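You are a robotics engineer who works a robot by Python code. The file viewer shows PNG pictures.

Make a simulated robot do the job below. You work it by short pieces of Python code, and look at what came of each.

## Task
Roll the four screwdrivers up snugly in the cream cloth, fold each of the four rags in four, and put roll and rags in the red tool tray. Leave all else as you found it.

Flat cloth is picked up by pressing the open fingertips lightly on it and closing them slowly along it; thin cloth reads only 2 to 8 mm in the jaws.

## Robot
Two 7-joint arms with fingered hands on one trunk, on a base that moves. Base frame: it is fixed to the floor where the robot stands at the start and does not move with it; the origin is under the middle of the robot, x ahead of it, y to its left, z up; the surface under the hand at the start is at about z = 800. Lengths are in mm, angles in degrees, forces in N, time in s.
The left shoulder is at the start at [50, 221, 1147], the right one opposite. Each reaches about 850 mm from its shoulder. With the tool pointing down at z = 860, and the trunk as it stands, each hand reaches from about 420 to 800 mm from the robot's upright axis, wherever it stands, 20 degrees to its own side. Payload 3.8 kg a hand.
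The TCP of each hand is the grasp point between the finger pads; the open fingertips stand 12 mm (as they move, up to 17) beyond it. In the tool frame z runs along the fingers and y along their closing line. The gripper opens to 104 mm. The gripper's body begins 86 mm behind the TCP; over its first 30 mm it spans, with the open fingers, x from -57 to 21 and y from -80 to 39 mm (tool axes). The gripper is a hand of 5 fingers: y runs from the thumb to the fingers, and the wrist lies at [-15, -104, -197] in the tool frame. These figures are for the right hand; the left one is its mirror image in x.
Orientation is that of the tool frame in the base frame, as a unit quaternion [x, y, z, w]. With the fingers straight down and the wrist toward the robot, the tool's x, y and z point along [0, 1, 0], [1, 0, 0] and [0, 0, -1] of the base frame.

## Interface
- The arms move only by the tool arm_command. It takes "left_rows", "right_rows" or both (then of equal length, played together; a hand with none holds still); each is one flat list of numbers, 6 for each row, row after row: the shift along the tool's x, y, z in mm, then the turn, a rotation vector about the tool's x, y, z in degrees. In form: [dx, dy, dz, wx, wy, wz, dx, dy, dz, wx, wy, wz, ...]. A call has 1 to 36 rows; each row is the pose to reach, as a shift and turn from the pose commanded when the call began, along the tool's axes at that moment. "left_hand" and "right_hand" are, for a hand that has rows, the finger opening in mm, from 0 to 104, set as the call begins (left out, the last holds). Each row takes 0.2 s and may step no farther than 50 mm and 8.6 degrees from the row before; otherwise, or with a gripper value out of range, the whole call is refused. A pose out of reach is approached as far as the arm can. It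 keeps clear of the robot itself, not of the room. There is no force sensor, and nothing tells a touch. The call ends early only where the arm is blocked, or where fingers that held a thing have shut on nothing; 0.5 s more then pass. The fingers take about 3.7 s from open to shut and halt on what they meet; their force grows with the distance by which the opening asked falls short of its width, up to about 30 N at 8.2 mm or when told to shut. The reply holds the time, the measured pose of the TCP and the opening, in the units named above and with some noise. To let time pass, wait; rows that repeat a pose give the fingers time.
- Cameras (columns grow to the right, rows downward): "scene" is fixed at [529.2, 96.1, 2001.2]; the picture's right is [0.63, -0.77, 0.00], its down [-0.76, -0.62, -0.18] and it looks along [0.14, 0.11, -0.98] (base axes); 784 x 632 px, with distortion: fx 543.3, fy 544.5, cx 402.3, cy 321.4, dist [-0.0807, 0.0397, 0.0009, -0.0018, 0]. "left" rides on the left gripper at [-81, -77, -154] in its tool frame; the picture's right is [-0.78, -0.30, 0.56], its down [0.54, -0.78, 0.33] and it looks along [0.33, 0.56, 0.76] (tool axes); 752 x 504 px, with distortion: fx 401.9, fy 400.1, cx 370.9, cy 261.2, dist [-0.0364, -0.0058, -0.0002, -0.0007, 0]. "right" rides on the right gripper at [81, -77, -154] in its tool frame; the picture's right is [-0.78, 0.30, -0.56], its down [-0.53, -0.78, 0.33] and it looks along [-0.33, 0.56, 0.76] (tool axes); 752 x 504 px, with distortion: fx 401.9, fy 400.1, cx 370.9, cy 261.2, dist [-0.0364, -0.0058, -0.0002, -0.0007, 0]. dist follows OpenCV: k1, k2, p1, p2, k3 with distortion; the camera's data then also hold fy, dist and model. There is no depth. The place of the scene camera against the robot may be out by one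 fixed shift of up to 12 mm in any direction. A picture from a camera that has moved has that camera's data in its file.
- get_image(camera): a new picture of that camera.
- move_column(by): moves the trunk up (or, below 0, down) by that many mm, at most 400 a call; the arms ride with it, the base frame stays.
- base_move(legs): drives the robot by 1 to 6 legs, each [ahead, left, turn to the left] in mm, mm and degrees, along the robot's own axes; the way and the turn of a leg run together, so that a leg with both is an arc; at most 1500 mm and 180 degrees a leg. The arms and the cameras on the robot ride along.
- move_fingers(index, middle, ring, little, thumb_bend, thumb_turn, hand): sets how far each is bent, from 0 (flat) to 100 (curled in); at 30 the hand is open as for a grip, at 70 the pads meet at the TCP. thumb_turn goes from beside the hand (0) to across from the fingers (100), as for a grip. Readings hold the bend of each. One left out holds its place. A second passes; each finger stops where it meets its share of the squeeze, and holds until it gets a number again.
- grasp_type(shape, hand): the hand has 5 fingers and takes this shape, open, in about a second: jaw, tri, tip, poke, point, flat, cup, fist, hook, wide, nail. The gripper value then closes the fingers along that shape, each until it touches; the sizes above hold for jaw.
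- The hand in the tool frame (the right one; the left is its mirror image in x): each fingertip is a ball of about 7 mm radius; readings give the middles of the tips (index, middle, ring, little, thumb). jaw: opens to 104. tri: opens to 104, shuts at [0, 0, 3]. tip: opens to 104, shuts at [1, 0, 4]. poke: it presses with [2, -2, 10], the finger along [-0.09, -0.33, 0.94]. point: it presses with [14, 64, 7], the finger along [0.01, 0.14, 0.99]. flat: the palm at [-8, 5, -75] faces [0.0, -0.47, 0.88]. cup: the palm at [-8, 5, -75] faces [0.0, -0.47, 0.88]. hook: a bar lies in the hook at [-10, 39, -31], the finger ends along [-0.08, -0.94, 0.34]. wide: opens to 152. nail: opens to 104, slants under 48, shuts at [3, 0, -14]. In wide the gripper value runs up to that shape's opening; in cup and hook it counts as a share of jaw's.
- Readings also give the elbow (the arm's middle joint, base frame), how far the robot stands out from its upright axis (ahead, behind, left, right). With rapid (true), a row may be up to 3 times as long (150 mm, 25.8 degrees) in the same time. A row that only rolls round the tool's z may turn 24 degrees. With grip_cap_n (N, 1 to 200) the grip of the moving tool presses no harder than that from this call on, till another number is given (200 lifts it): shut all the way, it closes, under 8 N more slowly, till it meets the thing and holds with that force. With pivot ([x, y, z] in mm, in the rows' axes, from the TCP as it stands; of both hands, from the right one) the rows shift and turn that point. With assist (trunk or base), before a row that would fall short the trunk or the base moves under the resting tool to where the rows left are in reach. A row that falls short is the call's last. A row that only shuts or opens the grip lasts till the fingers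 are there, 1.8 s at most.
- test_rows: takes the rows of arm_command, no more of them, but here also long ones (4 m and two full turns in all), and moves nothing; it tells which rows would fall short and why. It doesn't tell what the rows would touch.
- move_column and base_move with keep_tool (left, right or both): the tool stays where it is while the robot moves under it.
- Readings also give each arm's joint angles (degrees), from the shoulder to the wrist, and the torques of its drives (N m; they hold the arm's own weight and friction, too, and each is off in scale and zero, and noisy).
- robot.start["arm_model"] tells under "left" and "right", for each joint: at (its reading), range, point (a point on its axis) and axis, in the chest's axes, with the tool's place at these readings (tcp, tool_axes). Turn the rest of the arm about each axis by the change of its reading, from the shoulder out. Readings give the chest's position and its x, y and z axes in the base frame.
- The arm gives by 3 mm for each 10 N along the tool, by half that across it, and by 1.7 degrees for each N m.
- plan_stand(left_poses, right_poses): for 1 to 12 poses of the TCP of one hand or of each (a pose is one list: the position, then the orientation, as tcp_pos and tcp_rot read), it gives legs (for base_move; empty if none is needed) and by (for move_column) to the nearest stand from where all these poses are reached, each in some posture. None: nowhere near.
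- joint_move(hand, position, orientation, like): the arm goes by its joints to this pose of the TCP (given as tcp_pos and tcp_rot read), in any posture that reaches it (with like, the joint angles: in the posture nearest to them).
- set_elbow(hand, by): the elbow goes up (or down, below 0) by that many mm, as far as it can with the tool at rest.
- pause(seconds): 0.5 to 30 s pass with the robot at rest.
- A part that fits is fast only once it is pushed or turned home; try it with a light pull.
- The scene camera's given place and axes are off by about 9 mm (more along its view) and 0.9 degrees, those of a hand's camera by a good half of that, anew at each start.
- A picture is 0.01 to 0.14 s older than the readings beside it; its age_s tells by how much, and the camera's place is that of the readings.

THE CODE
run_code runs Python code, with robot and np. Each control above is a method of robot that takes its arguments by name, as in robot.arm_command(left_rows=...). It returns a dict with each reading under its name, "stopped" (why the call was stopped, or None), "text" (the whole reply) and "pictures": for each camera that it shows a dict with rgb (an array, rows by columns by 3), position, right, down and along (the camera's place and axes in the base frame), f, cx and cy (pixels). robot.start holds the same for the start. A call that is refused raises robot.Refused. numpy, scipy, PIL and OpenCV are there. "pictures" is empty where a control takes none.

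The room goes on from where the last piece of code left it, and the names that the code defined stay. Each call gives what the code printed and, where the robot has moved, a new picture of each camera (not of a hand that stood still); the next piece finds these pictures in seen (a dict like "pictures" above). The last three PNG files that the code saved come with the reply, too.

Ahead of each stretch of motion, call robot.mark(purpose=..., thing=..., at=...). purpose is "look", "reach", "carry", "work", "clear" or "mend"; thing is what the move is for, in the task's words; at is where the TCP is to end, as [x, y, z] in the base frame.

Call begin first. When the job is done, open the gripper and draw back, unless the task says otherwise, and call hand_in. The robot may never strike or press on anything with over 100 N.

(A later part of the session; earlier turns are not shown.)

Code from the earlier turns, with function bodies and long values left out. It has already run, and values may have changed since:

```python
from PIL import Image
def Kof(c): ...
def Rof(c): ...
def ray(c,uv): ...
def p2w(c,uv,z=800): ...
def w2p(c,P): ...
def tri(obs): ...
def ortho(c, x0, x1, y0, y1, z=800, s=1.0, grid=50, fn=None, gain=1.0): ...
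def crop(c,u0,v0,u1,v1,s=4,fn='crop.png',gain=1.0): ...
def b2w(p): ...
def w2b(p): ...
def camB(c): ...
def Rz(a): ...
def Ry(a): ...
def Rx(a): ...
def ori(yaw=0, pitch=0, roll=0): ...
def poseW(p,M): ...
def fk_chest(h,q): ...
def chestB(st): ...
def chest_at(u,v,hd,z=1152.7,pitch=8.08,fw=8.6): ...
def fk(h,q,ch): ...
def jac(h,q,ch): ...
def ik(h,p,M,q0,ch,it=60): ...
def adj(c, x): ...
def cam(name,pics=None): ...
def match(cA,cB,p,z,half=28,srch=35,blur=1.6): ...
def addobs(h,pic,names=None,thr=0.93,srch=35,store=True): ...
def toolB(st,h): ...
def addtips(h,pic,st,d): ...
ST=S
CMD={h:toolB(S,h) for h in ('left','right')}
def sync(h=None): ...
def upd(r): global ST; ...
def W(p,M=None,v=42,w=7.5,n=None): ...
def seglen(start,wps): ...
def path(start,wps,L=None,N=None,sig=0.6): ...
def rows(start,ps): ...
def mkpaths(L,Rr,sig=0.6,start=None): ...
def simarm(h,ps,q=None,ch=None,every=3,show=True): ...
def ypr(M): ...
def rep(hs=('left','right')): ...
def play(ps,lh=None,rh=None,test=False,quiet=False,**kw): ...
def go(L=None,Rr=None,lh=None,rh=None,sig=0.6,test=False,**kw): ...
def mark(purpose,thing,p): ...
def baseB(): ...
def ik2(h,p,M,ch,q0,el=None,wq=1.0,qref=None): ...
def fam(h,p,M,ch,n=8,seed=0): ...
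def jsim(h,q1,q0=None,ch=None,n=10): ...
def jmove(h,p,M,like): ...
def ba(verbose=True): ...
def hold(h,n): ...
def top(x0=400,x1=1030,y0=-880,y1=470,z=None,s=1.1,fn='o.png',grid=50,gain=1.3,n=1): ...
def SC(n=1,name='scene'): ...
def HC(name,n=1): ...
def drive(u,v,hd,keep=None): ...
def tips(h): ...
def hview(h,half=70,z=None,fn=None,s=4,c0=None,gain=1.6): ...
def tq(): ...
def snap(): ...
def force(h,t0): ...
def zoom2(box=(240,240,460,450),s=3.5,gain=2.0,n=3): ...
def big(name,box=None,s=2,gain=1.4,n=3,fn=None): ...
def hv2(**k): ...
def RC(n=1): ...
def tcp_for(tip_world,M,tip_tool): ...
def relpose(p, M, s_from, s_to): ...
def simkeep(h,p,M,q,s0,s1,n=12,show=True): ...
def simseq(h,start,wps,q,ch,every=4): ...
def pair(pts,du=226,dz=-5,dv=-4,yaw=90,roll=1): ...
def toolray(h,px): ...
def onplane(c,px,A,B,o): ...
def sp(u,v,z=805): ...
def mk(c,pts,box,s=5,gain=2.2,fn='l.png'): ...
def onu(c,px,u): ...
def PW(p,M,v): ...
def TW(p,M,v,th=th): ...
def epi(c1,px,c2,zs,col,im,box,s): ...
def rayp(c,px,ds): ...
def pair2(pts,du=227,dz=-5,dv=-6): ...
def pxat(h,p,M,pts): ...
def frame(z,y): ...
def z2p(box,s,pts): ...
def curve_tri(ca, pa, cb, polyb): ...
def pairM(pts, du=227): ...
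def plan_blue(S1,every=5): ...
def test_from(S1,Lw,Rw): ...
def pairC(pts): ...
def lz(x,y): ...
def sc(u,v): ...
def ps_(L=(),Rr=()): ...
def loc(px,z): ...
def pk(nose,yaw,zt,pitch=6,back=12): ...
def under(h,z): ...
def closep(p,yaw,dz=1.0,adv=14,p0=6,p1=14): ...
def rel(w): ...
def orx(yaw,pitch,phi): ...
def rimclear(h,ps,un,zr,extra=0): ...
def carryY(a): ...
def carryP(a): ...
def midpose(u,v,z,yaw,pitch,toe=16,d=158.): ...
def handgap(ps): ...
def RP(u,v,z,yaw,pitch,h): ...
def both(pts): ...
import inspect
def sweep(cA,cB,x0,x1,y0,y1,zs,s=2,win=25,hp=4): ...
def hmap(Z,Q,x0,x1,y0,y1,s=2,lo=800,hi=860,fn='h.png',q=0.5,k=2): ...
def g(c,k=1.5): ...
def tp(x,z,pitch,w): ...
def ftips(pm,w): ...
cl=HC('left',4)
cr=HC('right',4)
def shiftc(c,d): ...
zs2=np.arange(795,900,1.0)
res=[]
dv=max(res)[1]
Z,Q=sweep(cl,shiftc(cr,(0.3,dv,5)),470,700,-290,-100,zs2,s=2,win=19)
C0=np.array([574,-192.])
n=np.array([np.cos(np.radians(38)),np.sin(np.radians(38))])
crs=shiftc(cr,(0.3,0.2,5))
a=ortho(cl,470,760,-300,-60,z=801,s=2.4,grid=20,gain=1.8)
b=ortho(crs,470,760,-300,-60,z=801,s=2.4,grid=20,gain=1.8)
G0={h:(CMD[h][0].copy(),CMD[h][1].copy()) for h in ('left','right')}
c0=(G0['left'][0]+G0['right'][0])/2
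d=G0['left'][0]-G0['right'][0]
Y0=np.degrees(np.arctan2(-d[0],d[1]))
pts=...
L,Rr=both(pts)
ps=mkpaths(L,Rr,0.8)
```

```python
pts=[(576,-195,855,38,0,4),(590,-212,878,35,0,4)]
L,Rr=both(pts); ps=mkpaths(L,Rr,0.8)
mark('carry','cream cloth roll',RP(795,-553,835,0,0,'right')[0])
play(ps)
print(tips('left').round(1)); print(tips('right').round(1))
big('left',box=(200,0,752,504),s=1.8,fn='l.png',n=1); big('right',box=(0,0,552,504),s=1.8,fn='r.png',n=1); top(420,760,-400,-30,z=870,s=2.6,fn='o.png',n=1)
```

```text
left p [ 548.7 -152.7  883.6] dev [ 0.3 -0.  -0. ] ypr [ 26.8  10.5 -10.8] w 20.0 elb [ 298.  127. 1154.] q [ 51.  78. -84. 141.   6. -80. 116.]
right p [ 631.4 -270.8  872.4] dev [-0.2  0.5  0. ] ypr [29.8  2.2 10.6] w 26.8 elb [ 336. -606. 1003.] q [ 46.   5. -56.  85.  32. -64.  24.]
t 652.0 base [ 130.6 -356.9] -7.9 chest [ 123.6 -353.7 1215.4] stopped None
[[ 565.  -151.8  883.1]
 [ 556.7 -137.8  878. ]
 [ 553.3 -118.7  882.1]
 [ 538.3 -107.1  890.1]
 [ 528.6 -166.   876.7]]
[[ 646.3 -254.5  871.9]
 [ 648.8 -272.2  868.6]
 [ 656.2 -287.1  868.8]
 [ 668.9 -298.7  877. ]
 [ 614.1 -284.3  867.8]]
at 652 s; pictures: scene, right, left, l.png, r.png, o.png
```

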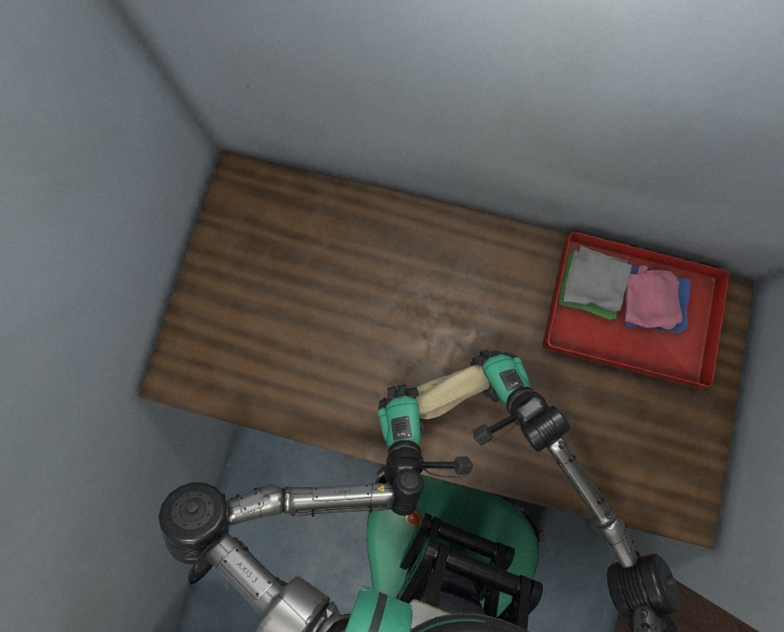

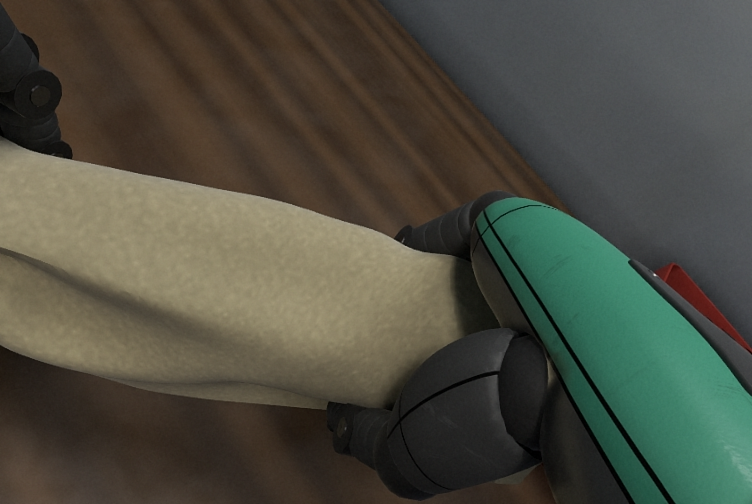

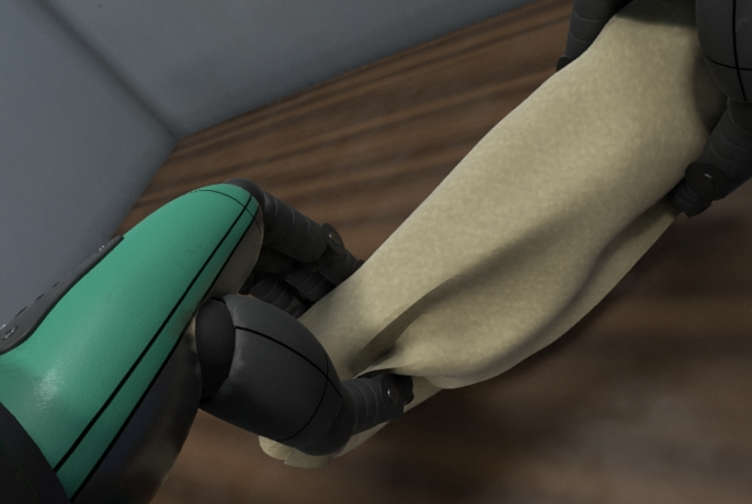

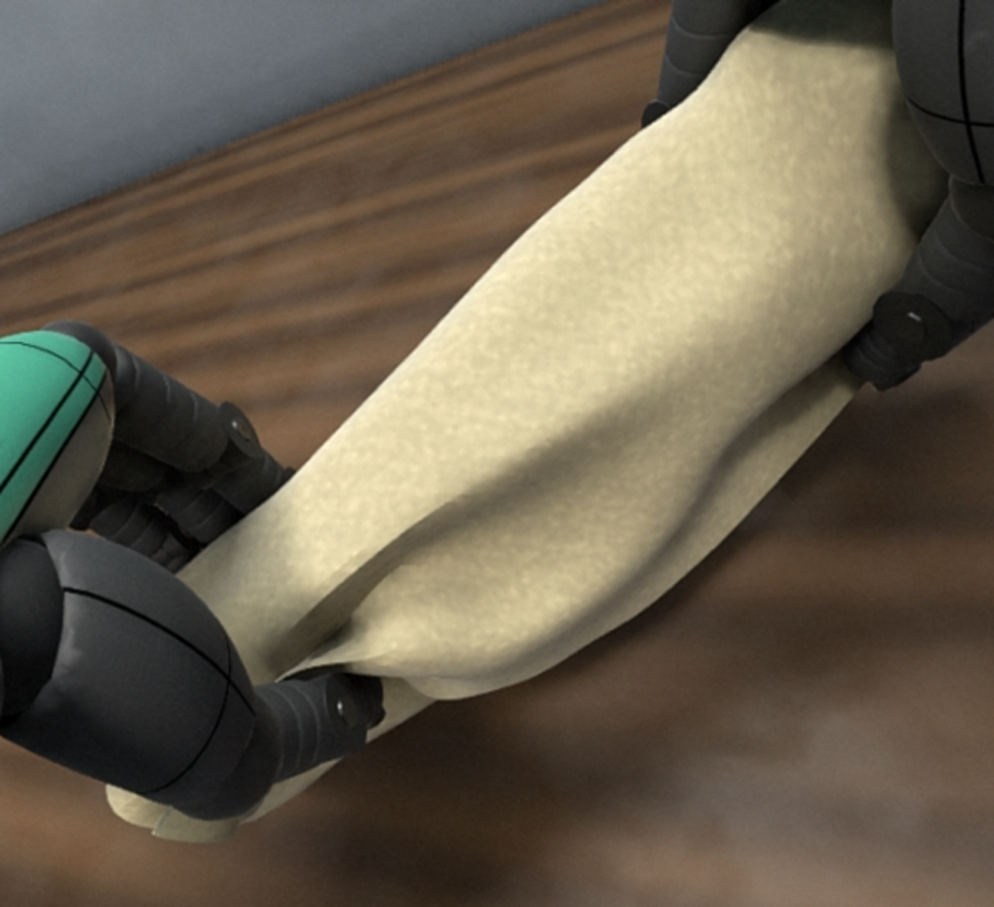

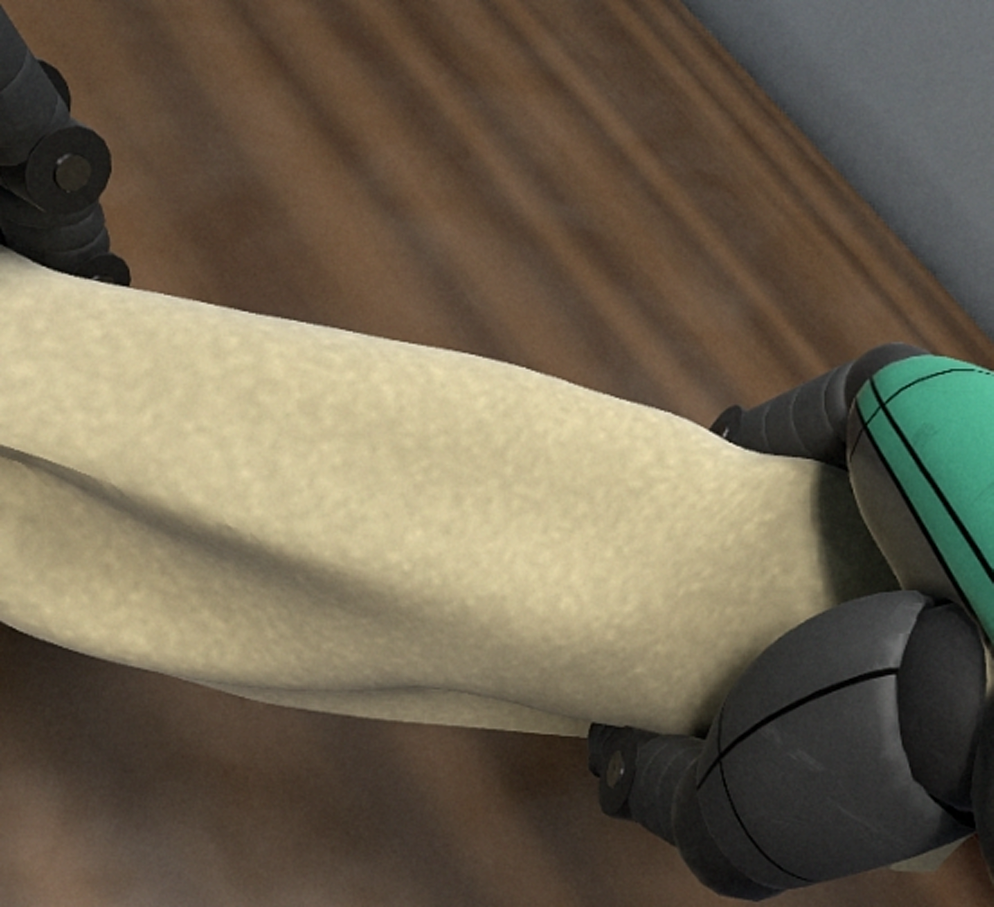

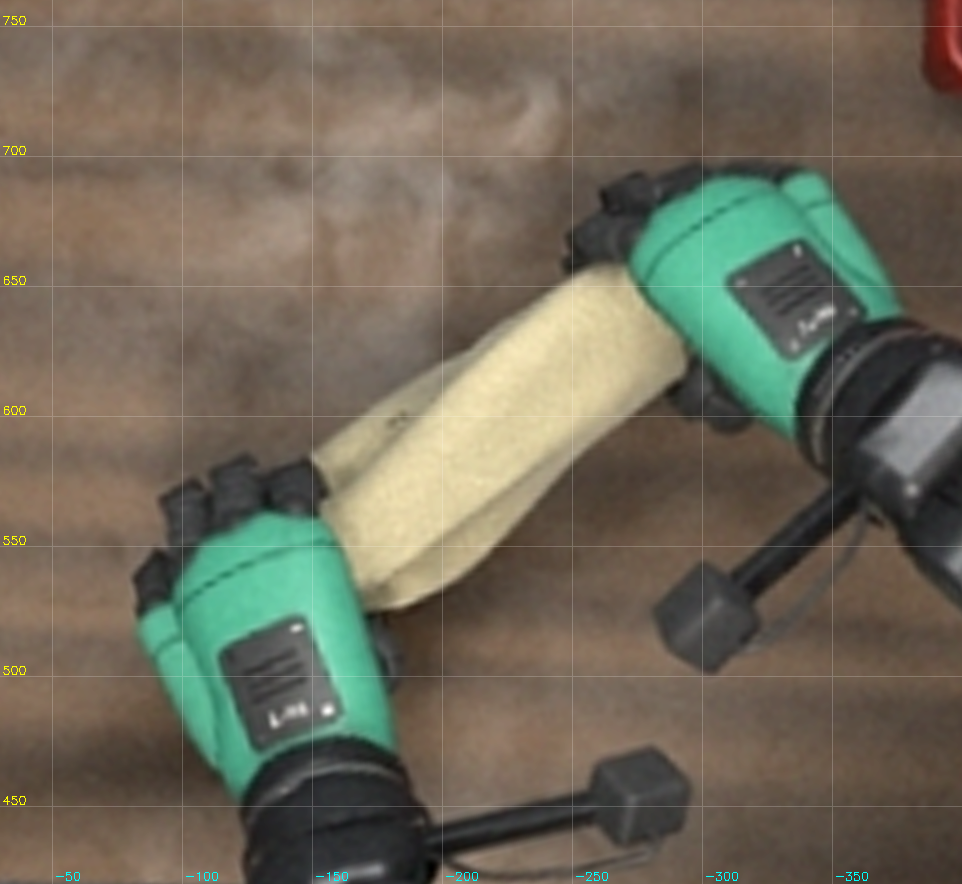

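```python
r=robot.get_image(camera='left'); print({k:v for k,v in r.items() if 'open' in k or 'fingertips' in k or k=='time'})
print([k for k in r])
cl=HC('left',3); cr=HC('right',3); cs=HC('scene',6)
ortho(cs,480,700,-330,-50,z=850,s=4,grid=20,gain=1.3,fn='o.png')
mk(cl,[],(220,250,520,504),s=3.5,gain=2.0,fn='l.png');
```

```text
{}
['stopped', 'text', 'taken', 'pictures']
at 652 s; pictures: o.png, l.png
```

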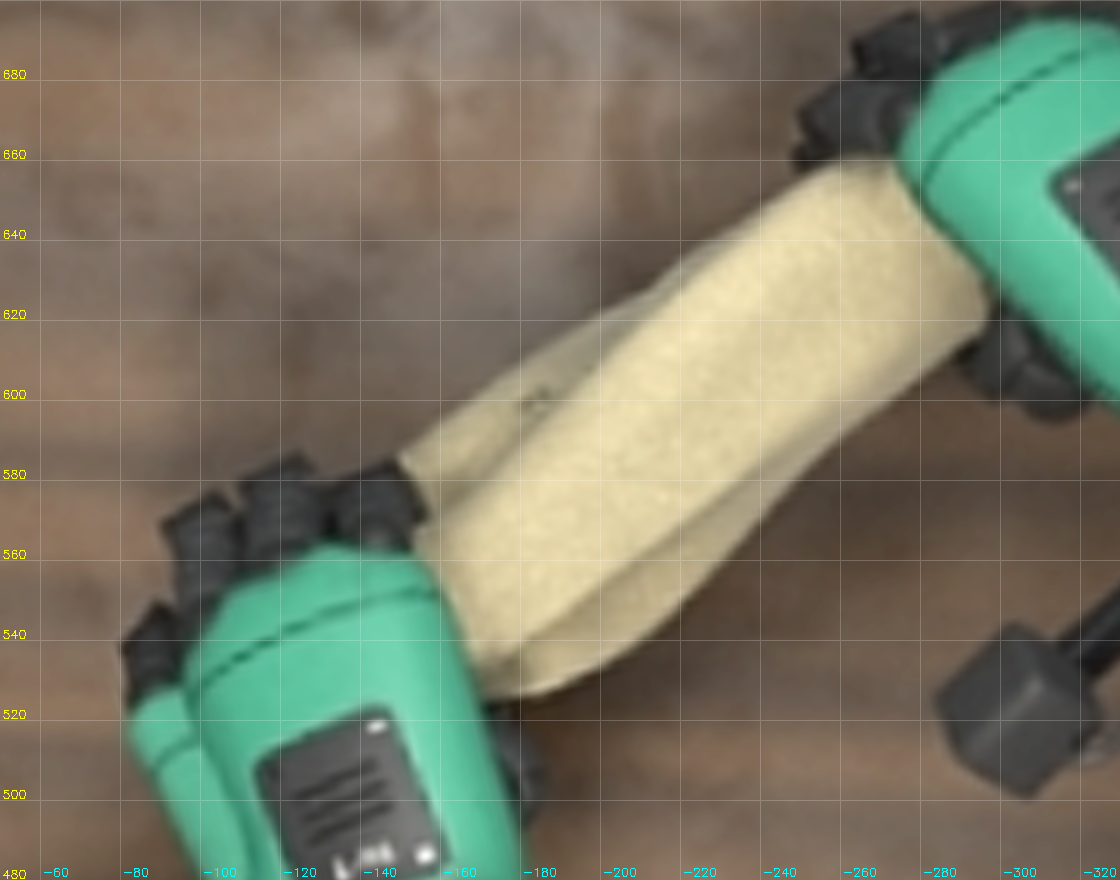

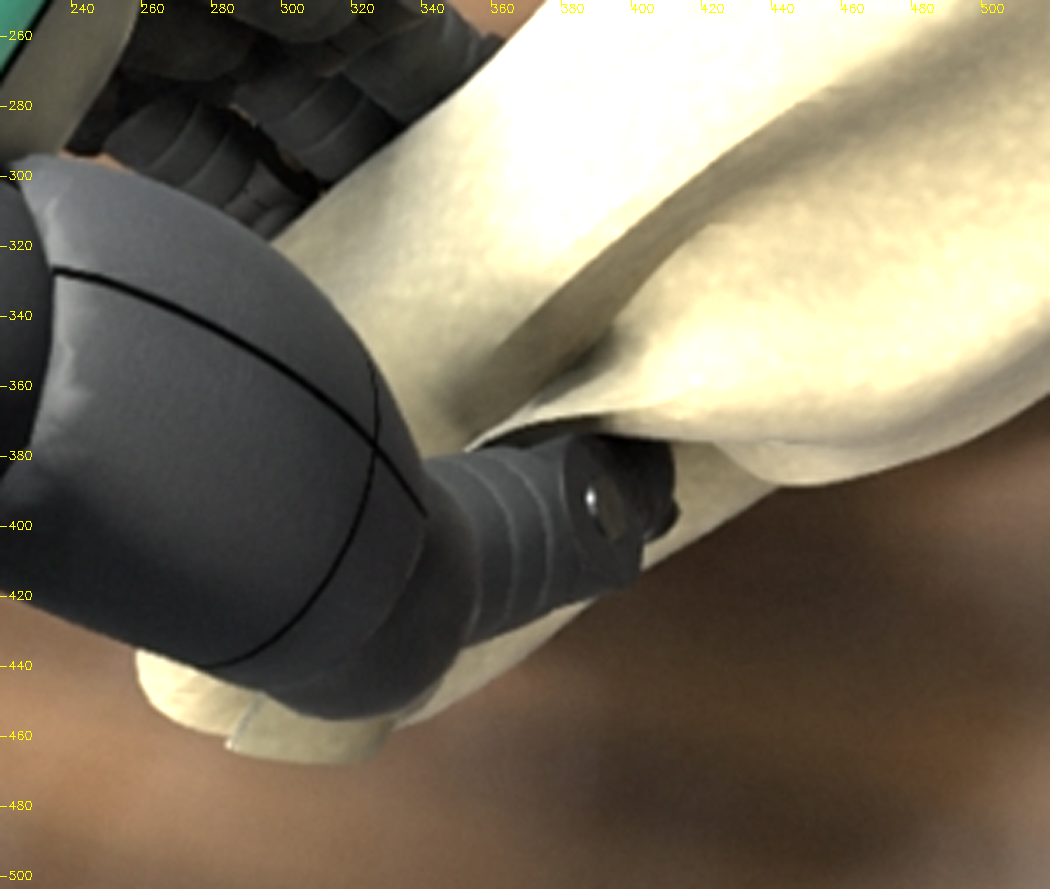

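```python
def RP2(u,v,z,yaw,k,h,pitch=0):
    # k: 0 = grips as taken, 1 = as wanted at the tray
    e=np.array([-np.sin(np.radians(yaw)),np.cos(np.radians(yaw)),0])*72.7
    if h=='left': return np.array([u,v,z+5.6])+e, ori(yaw-8.25+1.25*k,10.5-7.5*k+pitch,-11)
    return np.array([u,v,z-5.6])-e+k*np.array([-8,6,2]), ori(yaw-5.25+7.25*k,2+k+pitch,11)
pts=[(615,-250,920,31,0.15,4),(690,-365,945,19,0.5,6),(775,-490,948,6,0.85,6),(815,-550,935,0,1,5)]
L=[W(*RP2(*s[:5],'left'),n=s[5]) for s in pts]; Rr=[W(*RP2(*s[:5],'right'),n=s[5]) for s in pts]
ps=mkpaths(L,Rr,1.0); print(handgap(ps)); simarm('left',ps['left'],every=7); simarm('right',ps['right'],every=7); play(ps,test=True)
print(np.round([np.linalg.norm(a[0]-b[0]) for a,b in zip(ps['left'],ps['right'])],1))
```

```text
[21. 20. 19. 18. 17. 16. 15. 14. 13. 13. 12. 11. 11. 10. 10. 11. 11. 12. 12. 12. 12. 13.]
left 0 [ 553.5 -158.8  890.9] q [ 52.  77. -83. 141.   8. -80. 114.] err 0.2 0.0 elb [ 302.  126. 1153.] wr [ 407. -172. 1060.]
left 7 [ 629.3 -251.   940.2] q [ 64.  59. -76. 128.  24. -82.  98.] err 0.0 0.0 elb [ 378.   72. 1129.] wr [ 490. -237. 1115.]
left 14 [ 741.9 -387.1  952.8] q [ 73.  30. -76.  91.  35. -70.  76.] err 0.0 0.0 elb [ 459.  -52. 1123.] wr [ 620. -339. 1134.]
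left 21 [ 815.  -477.3  940.6] q [ 78.   6. -75.  49.  46. -54.  54.] err 0.0 0.0 elb [ 474. -180. 1139.] wr [ 708. -411. 1126.]
right 0 [ 635.  -278.3  879.8] q [ 46.   5. -55.  85.  33. -65.  24.] err 0.1 0.0 elb [ 338. -610. 1005.] wr [ 564. -378. 1067.]
right 7 [ 685.3 -381.   929.7] q [ 50.  14. -47.  88.  39. -69.  22.] err 0.0 0.0 elb [ 344. -657. 1025.] wr [ 600. -471. 1116.]
right 14 [ 759.1 -525.3  943.1] q [ 55.  20. -39.  74.  44. -66.  15.] err 0.0 0.0 elb [ 351. -694. 1054.] wr [ 656. -596. 1129.]
right 21 [ 807.  -616.7  931.4] q [ 62.  20. -36.  55.  47. -59.   7.] err 0.2 0.0 elb [ 368. -694. 1081.] wr [ 694. -673. 1116.]
22 rows: every row is in reach
left fingertips at the last pose, as now bent (base frame): [[957.0, -86.0, 938.0], [950.0, -71.0, 934.0], [950.0, -52.0, 937.0], [938.0, -38.0, 944.0], [918.0, -95.0, 936.0]]
right fingertips at the last pose, as now bent (base frame): [[1008.0, -199.0, 931.0], [1011.0, -217.0, 928.0], [1016.0, -232.0, 928.0], [1029.0, -245.0, 936.0], [975.0, -228.0, 927.0]]
[145.1 144.9 144.6 144.3 143.7 143.  142.4 141.9 141.6 141.4 141.  140.4 139.9 139.7 139.6 139.7 139.8 139.8 139.8 139.8 139.8 139.9]
at 652 s; pictures: scene
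```

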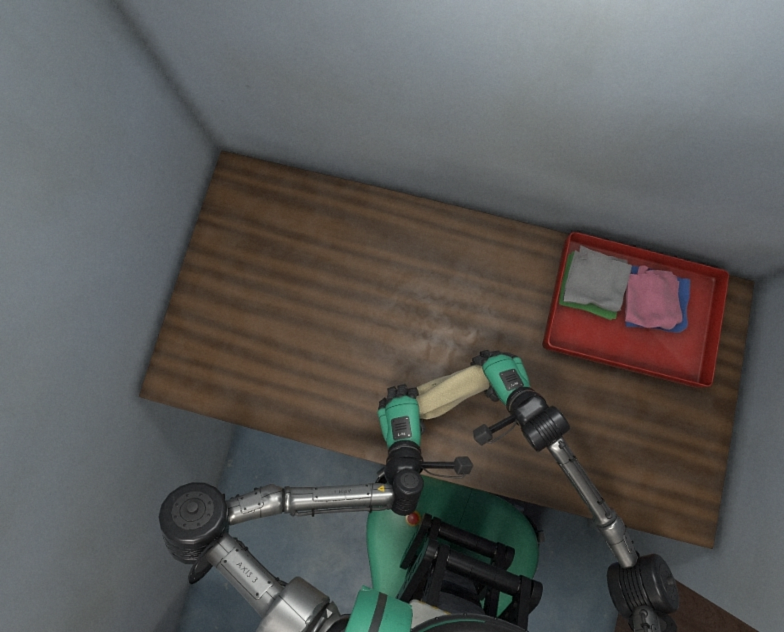

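```python
mark('carry','cream cloth roll',Rr[-1]['p'])
play(ps)
print(tips('left').round(1)); print(tips('right').round(1))
cl=HC('left',3); cr=HC('right',3); cs=HC('scene',4)
ortho(cs,660,1020,-800,-360,z=830,s=2.4,grid=20,gain=1.3,fn='o.png');
```

```text
left p [ 814.7 -477.5  940.1] dev [-0.3 -0.2 -0.5] ypr [ -7.1   3.2 -11.1] w 18.2 elb [ 475. -177. 1140.] q [ 79.   6. -76.  50.  46. -54.  54.]
right p [ 807.  -617.2  930.9] dev [ 0.  -0.5 -0.5] ypr [ 1.8  3.  11. ] w 26.5 elb [ 367. -695. 1080.] q [ 62.  20. -35.  55.  46. -60.   8.]
t 657.4 base [ 130.6 -356.9] -7.9 chest [ 123.6 -354.1 1215. ] stopped None
[[ 827.5 -485.9  938.5]
 [ 828.3 -468.8  933.6]
 [ 837.1 -451.9  935.9]
 [ 832.2 -433.9  944.8]
 [ 788.8 -477.6  935.5]]
[[ 831.3 -608.5  928.2]
 [ 827.1 -626.7  925.4]
 [ 821.1 -644.4  926.7]
 [ 827.1 -659.4  935.5]
 [ 786.4 -618.9  927.5]]
at 657 s; pictures: scene, right, left, o.png
```

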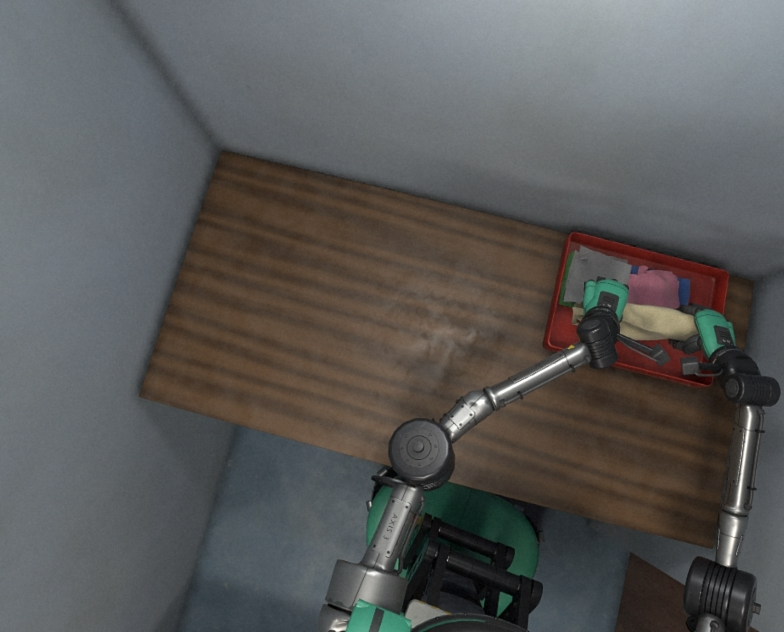

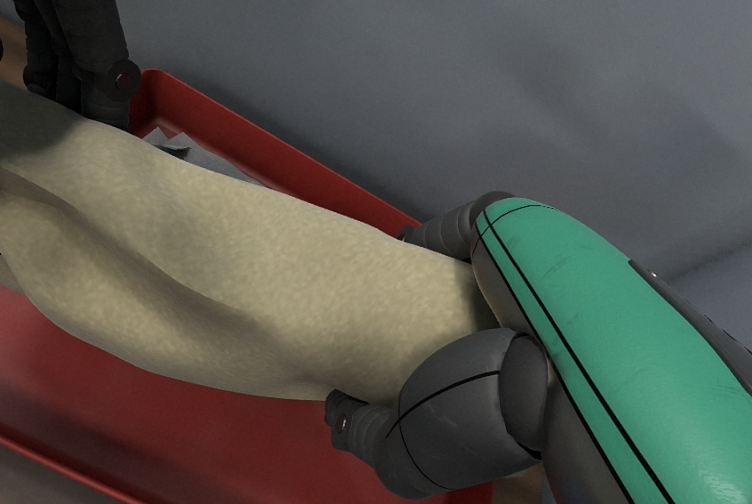

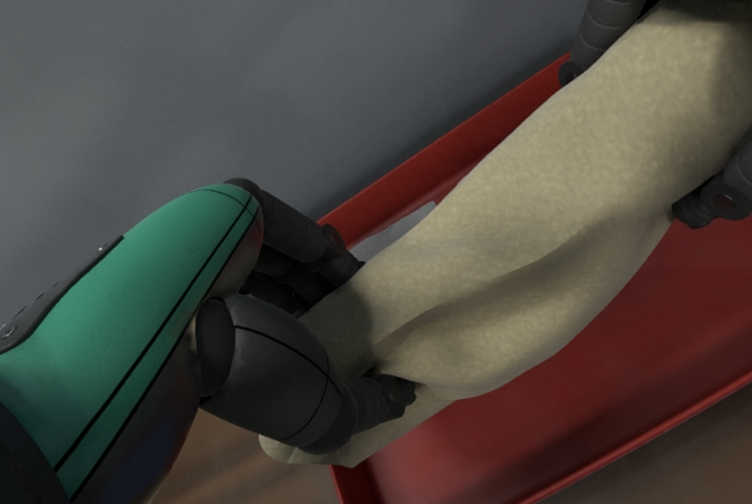

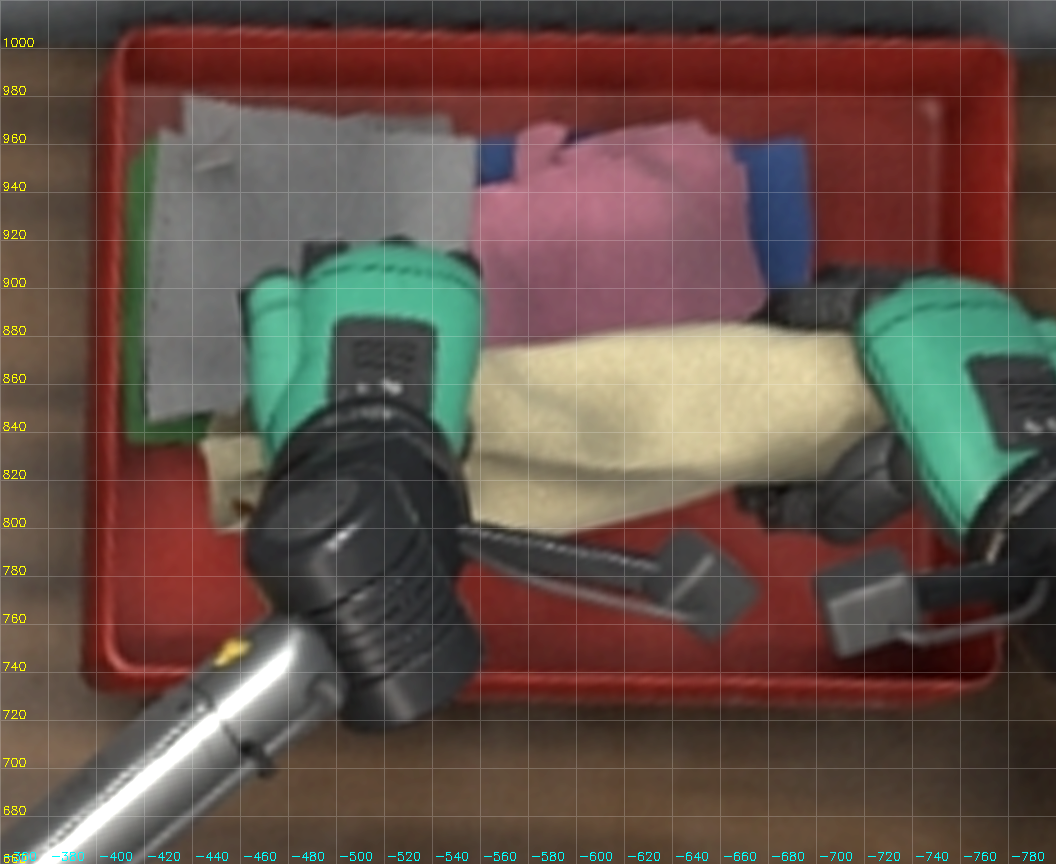

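```python
mk(cl,[],(230,330,500,504),s=4,gain=2.6,fn='l.png')
cs=HC('scene',10)
mk(cs,[],(555,285,625,345),s=14,gain=1.6,fn='o.png')
mk(cr,[],(0,150,260,420),s=3.5,gain=2.2,fn='r.png');
```

```text
at 657 s; pictures: l.png, o.png, r.png
```

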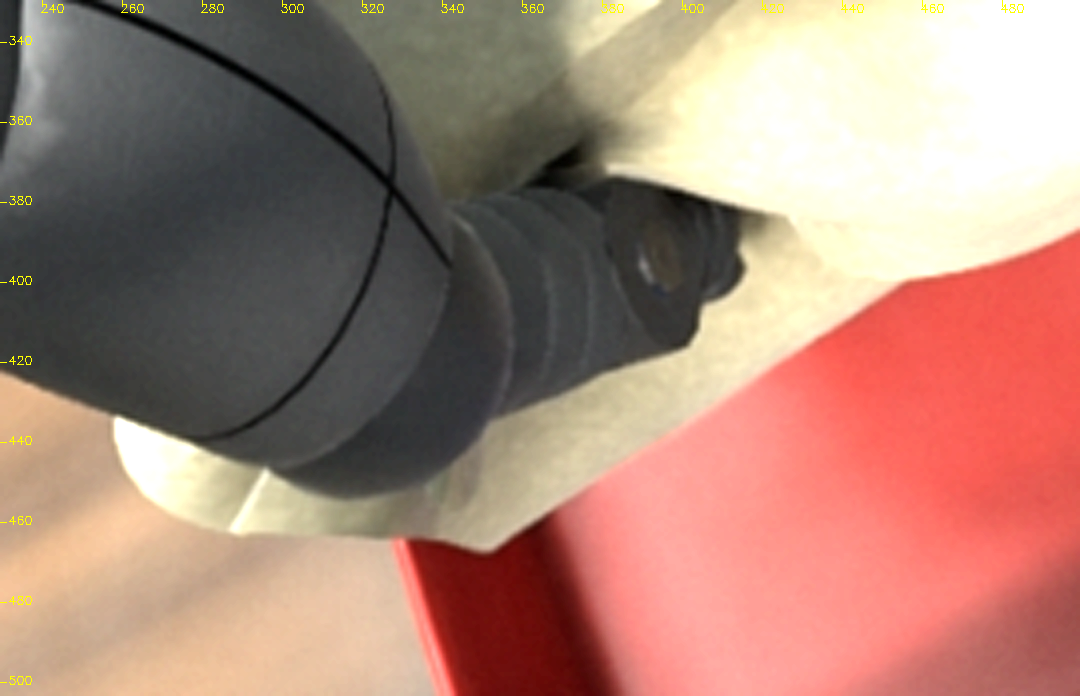

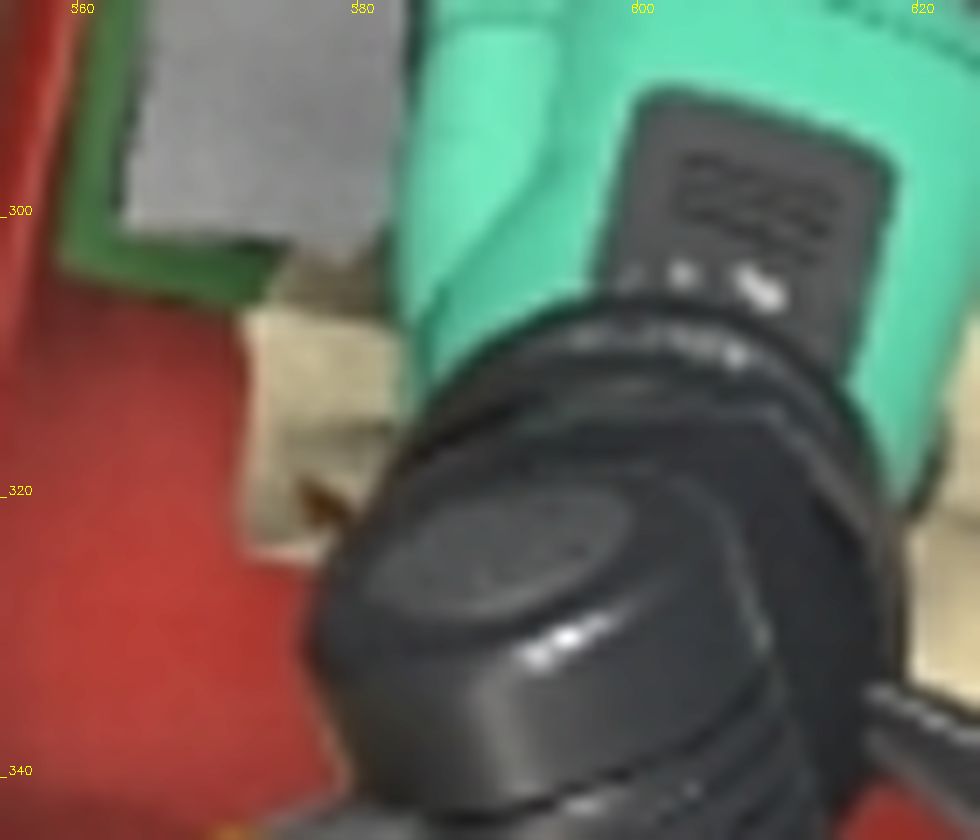

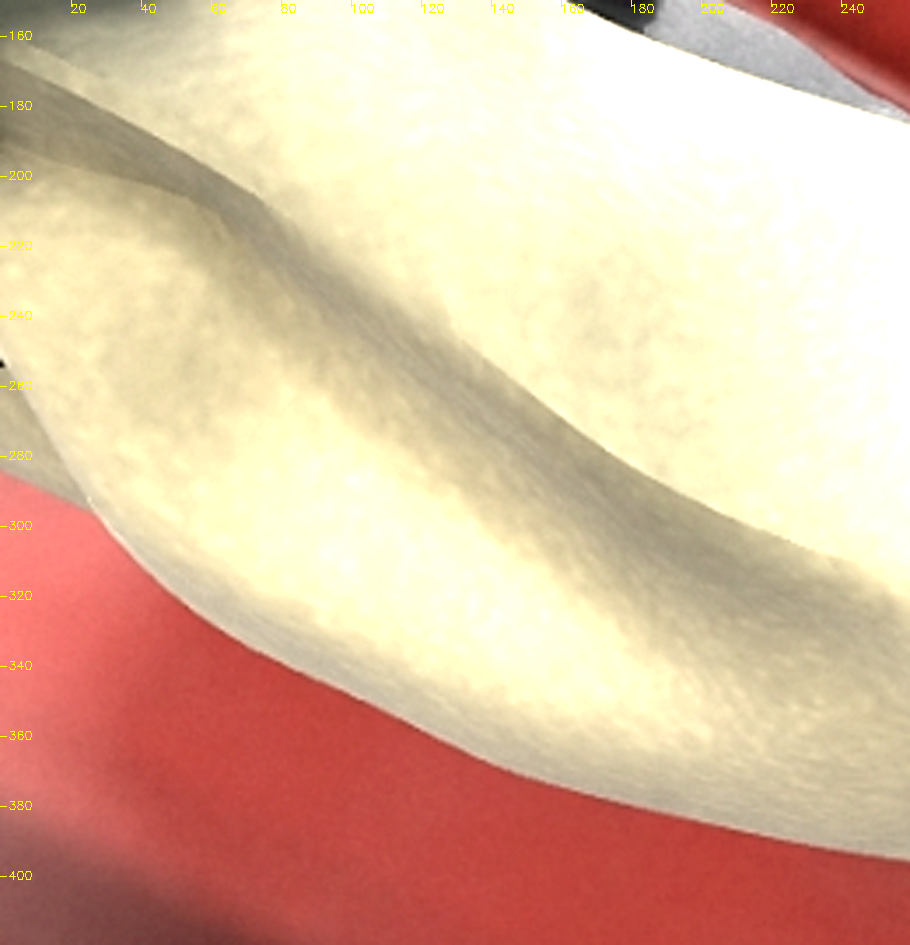

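```python
css=shiftc(cs,(0,8,0))
print(tri([(cl,(351,467)),(css,(572,324))]))
print(tri([(cl,(259,438)),(css,(571.5,307))]))
for z in (860,880,900,920): print(z,p2w(cl,np.array([[351,467.],[455,400],[405,432]]),z).round(),p2w(css,np.array([[572,324.]]),z).round(), p2w(shiftc(cr,(8,-5,3)),np.array([[0,283.],[26,296]]),z).round())
print(tri([(cl,(455,400)),(shiftc(cr,(8,-5,3)),(26,296))]))
```

```text
(array([ 782.6, -425.7,  892. ]), [array([-0.5, -1.1]), array([-0.1,  0.3])])
(array([ 804.4, -406.2,  936.4]), [array([-0.9, -3.7]), array([-0.4,  0.8])])
860 [[ 791. -412.  860.]
 [ 793. -487.  860.]
 [ 792. -451.  860.]] [[ 791. -434.  860.]] [[ 794. -455.  860.]
 [ 795. -469.  860.]]
880 [[ 785. -421.  880.]
 [ 787. -489.  880.]
 [ 787. -457.  880.]] [[ 786. -429.  880.]] [[ 790. -466.  880.]
 [ 790. -478.  880.]]
900 [[ 780. -429.  900.]
 [ 782. -491.  900.]
 [ 781. -462.  900.]] [[ 781. -424.  900.]] [[ 785. -476.  900.]
 [ 785. -488.  900.]]
920 [[ 774. -438.  920.]
 [ 776. -494.  920.]
 [ 775. -467.  920.]] [[ 776. -418.  920.]] [[ 780. -487.  920.]
 [ 780. -497.  920.]]
(array([ 781. , -492.3,  909.4]), [array([-2.4, -3.2]), array([-2.5,  4. ])])
at 657 s; pictures: none, as the robot has not moved
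```

```python
VL,VR=-484,-623.5
def pl_(u,h,p=4): return (np.array([u,VL,808.+h]),ori(-6,p,-11))
def pr_(u,h,p=4): return (np.array([u,VR,805.+h]),ori(2,p,11))
Ls=[(pl_(830,85,6),4),(pl_(830,57,8),4),(pl_(799,47,7),5),(pl_(785,43,5),3)]
Rs=[(pr_(822,72,6),4),(pr_(822,45,8),4),(pr_(793,28,6),5),(pr_(782,21,2),3)]
L=[W(*a,n=n) for a,n in Ls]; Rr=[W(*a,n=n) for a,n in Rs]
ps=mkpaths(L,Rr,0.7); print(handgap(ps)); print(rimclear('left',ps['left'],731,855,9)); print(rimclear('right',ps['right'],722,852,13)); play(ps,test=True)
simarm('right',ps['right'],every=8); simarm('left',ps['left'],every=8);
```

```text
[13. 13. 13. 14. 14. 14. 14. 14. 14. 15. 15. 15. 15. 15. 15. 15. 15.]
[110. 102.  93.  85.  79.  73.  68.  64.  58.  52.  46.  40.  35.  30.  26.  23.  21.]
[102.  93.  83.  74.  68.  63.  59.  55.  49.  44.  37.  31.  25.  20.  17.  14.  12.]
17 rows: every row is in reach
left fingertips at the last pose, as now bent (base frame): [[932.0, -105.0, 849.0], [925.0, -90.0, 845.0], [925.0, -71.0, 848.0], [912.0, -56.0, 855.0], [893.0, -115.0, 846.0]]
right fingertips at the last pose, as now bent (base frame): [[991.0, -213.0, 823.0], [995.0, -231.0, 821.0], [997.0, -250.0, 821.0], [1009.0, -261.0, 831.0], [956.0, -242.0, 823.0]]
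right 0 [ 809.2 -617.7  923.3] q [ 61.  19. -35.  54.  47. -58.   6.] err 0.1 0.0 elb [ 368. -692. 1078.] wr [ 695. -674. 1107.]
right 8 [ 818.5 -623.5  848.6] q [ 57.  16. -35.  43.  49. -43.  -3.] err 0.0 0.0 elb [ 364. -675. 1060.] wr [ 691. -680. 1024.]
right 16 [ 782.  -623.5  826. ] q [ 53.  19. -36.  51.  47. -49.   3.] err 0.0 0.0 elb [ 345. -690. 1043.] wr [ 673. -680. 1013.]
left 0 [ 817.2 -478.3  933.5] q [ 78.   5. -76.  48.  46. -53.  54.] err 0.2 0.0 elb [ 474. -182. 1138.] wr [ 708. -412. 1118.]
left 8 [ 826.3 -484.   864.5] q [ 73.  -0. -80.  38.  38. -41.  59.] err 0.1 0.0 elb [ 460. -208. 1111.] wr [ 703. -418. 1039.]
left 16 [ 785. -484.  851.] q [ 71.   7. -81.  53.  35. -48.  67.] err 0.0 0.0 elb [ 461. -174. 1097.] wr [ 670. -419. 1032.]
at 657 s; pictures: scene
```

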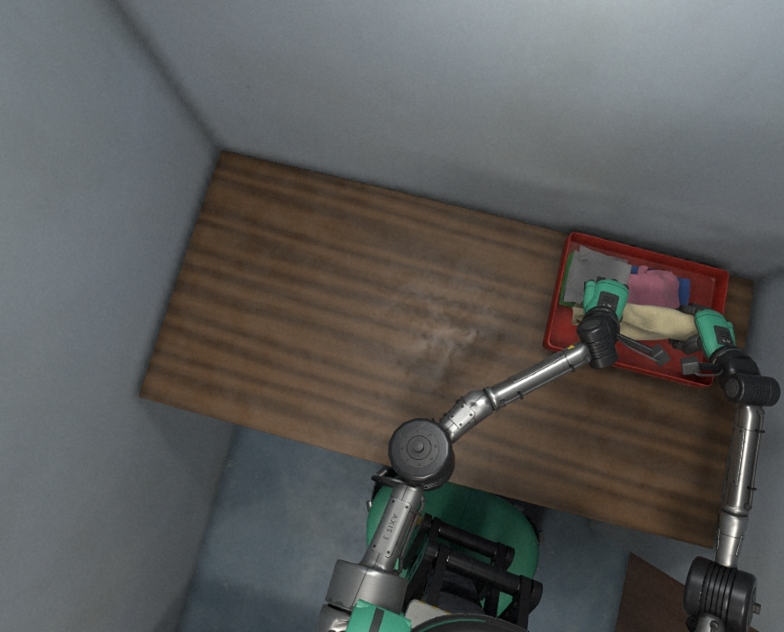

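```python
t7=snap()
L=[W(*a,n=n) for a,n in Ls[:2]]; Rr=[W(*a,n=n) for a,n in Rs[:2]]
mark('carry','cream cloth roll',Rs[-1][0][0])
go(L,Rr,sig=0.7)
t8=snap()
cl=HC('left',2); cr=HC('right',2); cs=HC('scene',4)
ortho(cs,660,1020,-800,-360,z=830,s=2.4,grid=20,gain=1.3,fn='o.png');
```

```text
left p [ 829.7 -483.8  864.8] dev [-0.3  0.2 -0.2] ypr [ -6.    8.  -10.6] w 18.0 elb [ 458. -212. 1111.] q [ 73.  -1. -78.  36.  38. -41.  58.]
right p [ 821.8 -624.   850.1] dev [-0.2 -0.5  0.1] ypr [ 1.7  7.8 10.8] w 26.2 elb [ 367. -672. 1062.] q [ 58.  15. -34.  42.  48. -43.  -3.]
t 659.7 base [ 130.6 -356.9] -7.9 chest [ 123.6 -354.1 1215. ] stopped None
at 660 s; pictures: scene, right, left, o.png
```

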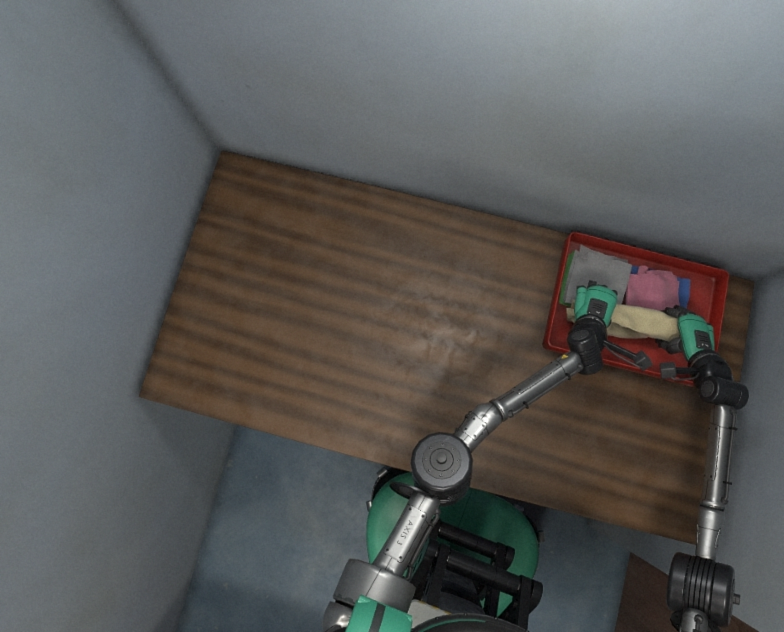

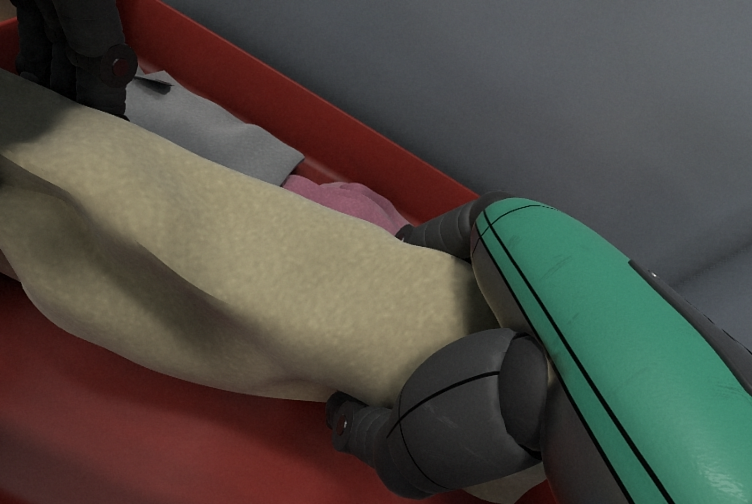

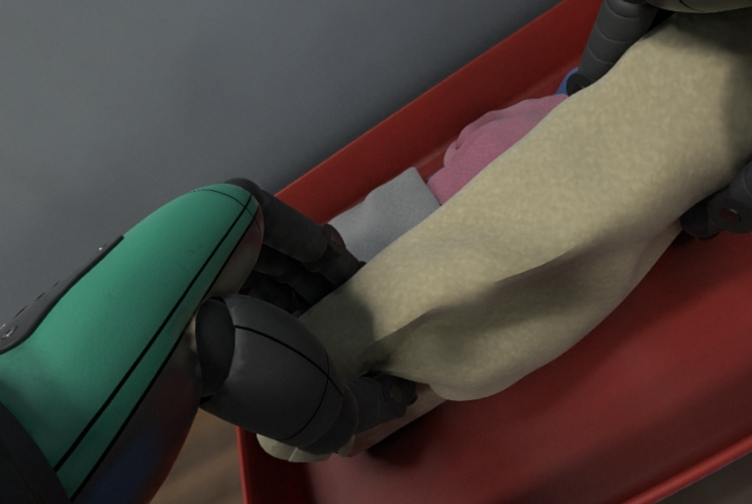

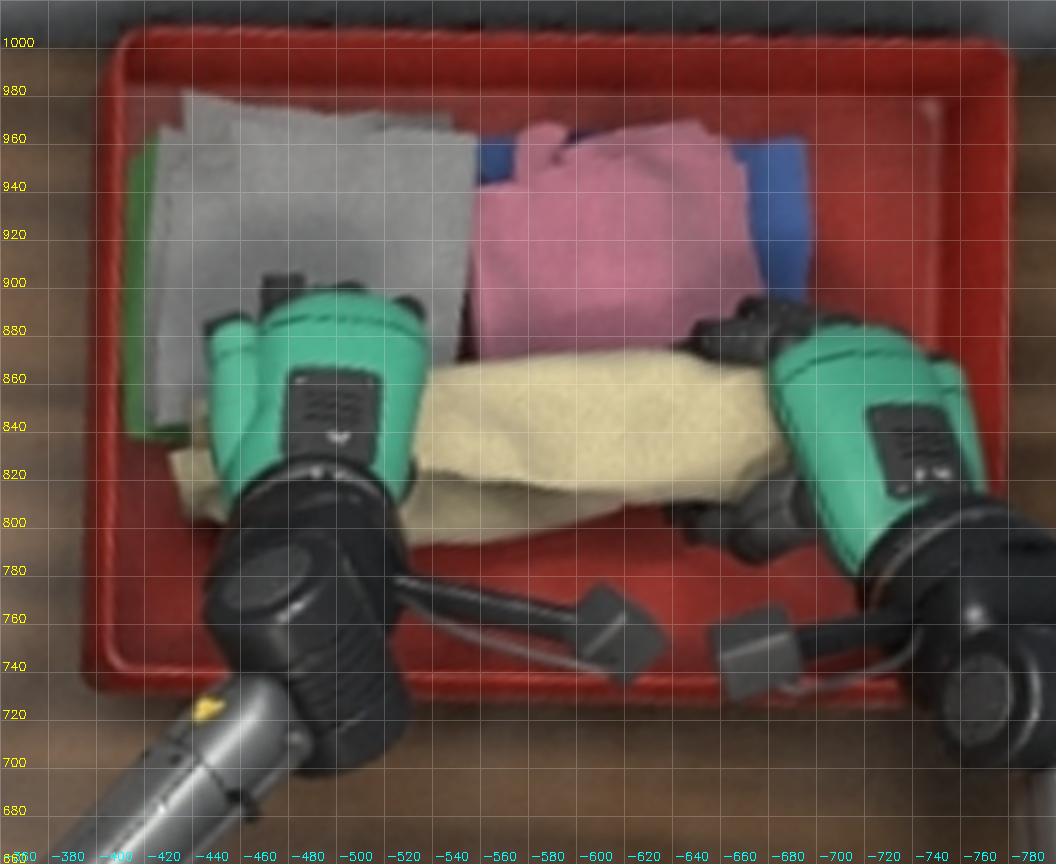

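```python
Ls=[(pl_(824,49,8),3),(pl_(800,44.5,7),5),(pl_(786,42,5),3)]
Rs=[(pr_(817,33,8),3),(pr_(795,23,6),5),(pr_(783,19,2),3)]
L=[W(*a,n=n) for a,n in Ls]; Rr=[W(*a,n=n) for a,n in Rs]
ps=mkpaths(L,Rr,0.7); print(rimclear('right',ps['right'],722,852,13))
play(ps)
print(force('left',t8),force('right',t8)); print(tips('left').round(1)); print(tips('right').round(1))
cl=HC('left',2); cr=HC('right',2); cs=HC('scene',4)
ortho(cs,660,1020,-800,-360,z=830,s=2.4,grid=20,gain=1.3,fn='o.png');
```

```text
[50. 46. 42. 38. 34. 30. 27. 23. 21. 17. 14. 12.]
left p [ 785.7 -484.3  849.7] dev [-0.3 -0.3 -0.3] ypr [ -5.9   4.8 -10.7] w 18.0 elb [ 461. -176. 1098.] q [ 71.   6. -81.  52.  35. -48.  66.]
right p [ 782.8 -623.8  823.7] dev [-0.2 -0.3 -0.3] ypr [ 2.   2.  10.9] w 25.8 elb [ 345. -687. 1043.] q [ 52.  19. -35.  51.  46. -49.   2.]
t 663.4 base [ 130.6 -356.9] -7.9 chest [ 123.4 -354.4 1215.5] stopped None
[ 1.8 -1.6 -2.9] [-0.8  0.   0.4]
[[ 798.7 -492.4  848.4]
 [ 797.5 -474.9  844.4]
 [ 807.6 -458.2  846.3]
 [ 800.2 -440.2  854.7]
 [ 761.5 -486.9  845.2]]
[[ 806.6 -614.9  821.8]
 [ 802.8 -633.2  817.8]
 [ 799.4 -650.6  818.5]
 [ 803.1 -666.   828. ]
 [ 763.4 -626.   819.3]]
at 663 s; pictures: scene, right, left, o.png
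```

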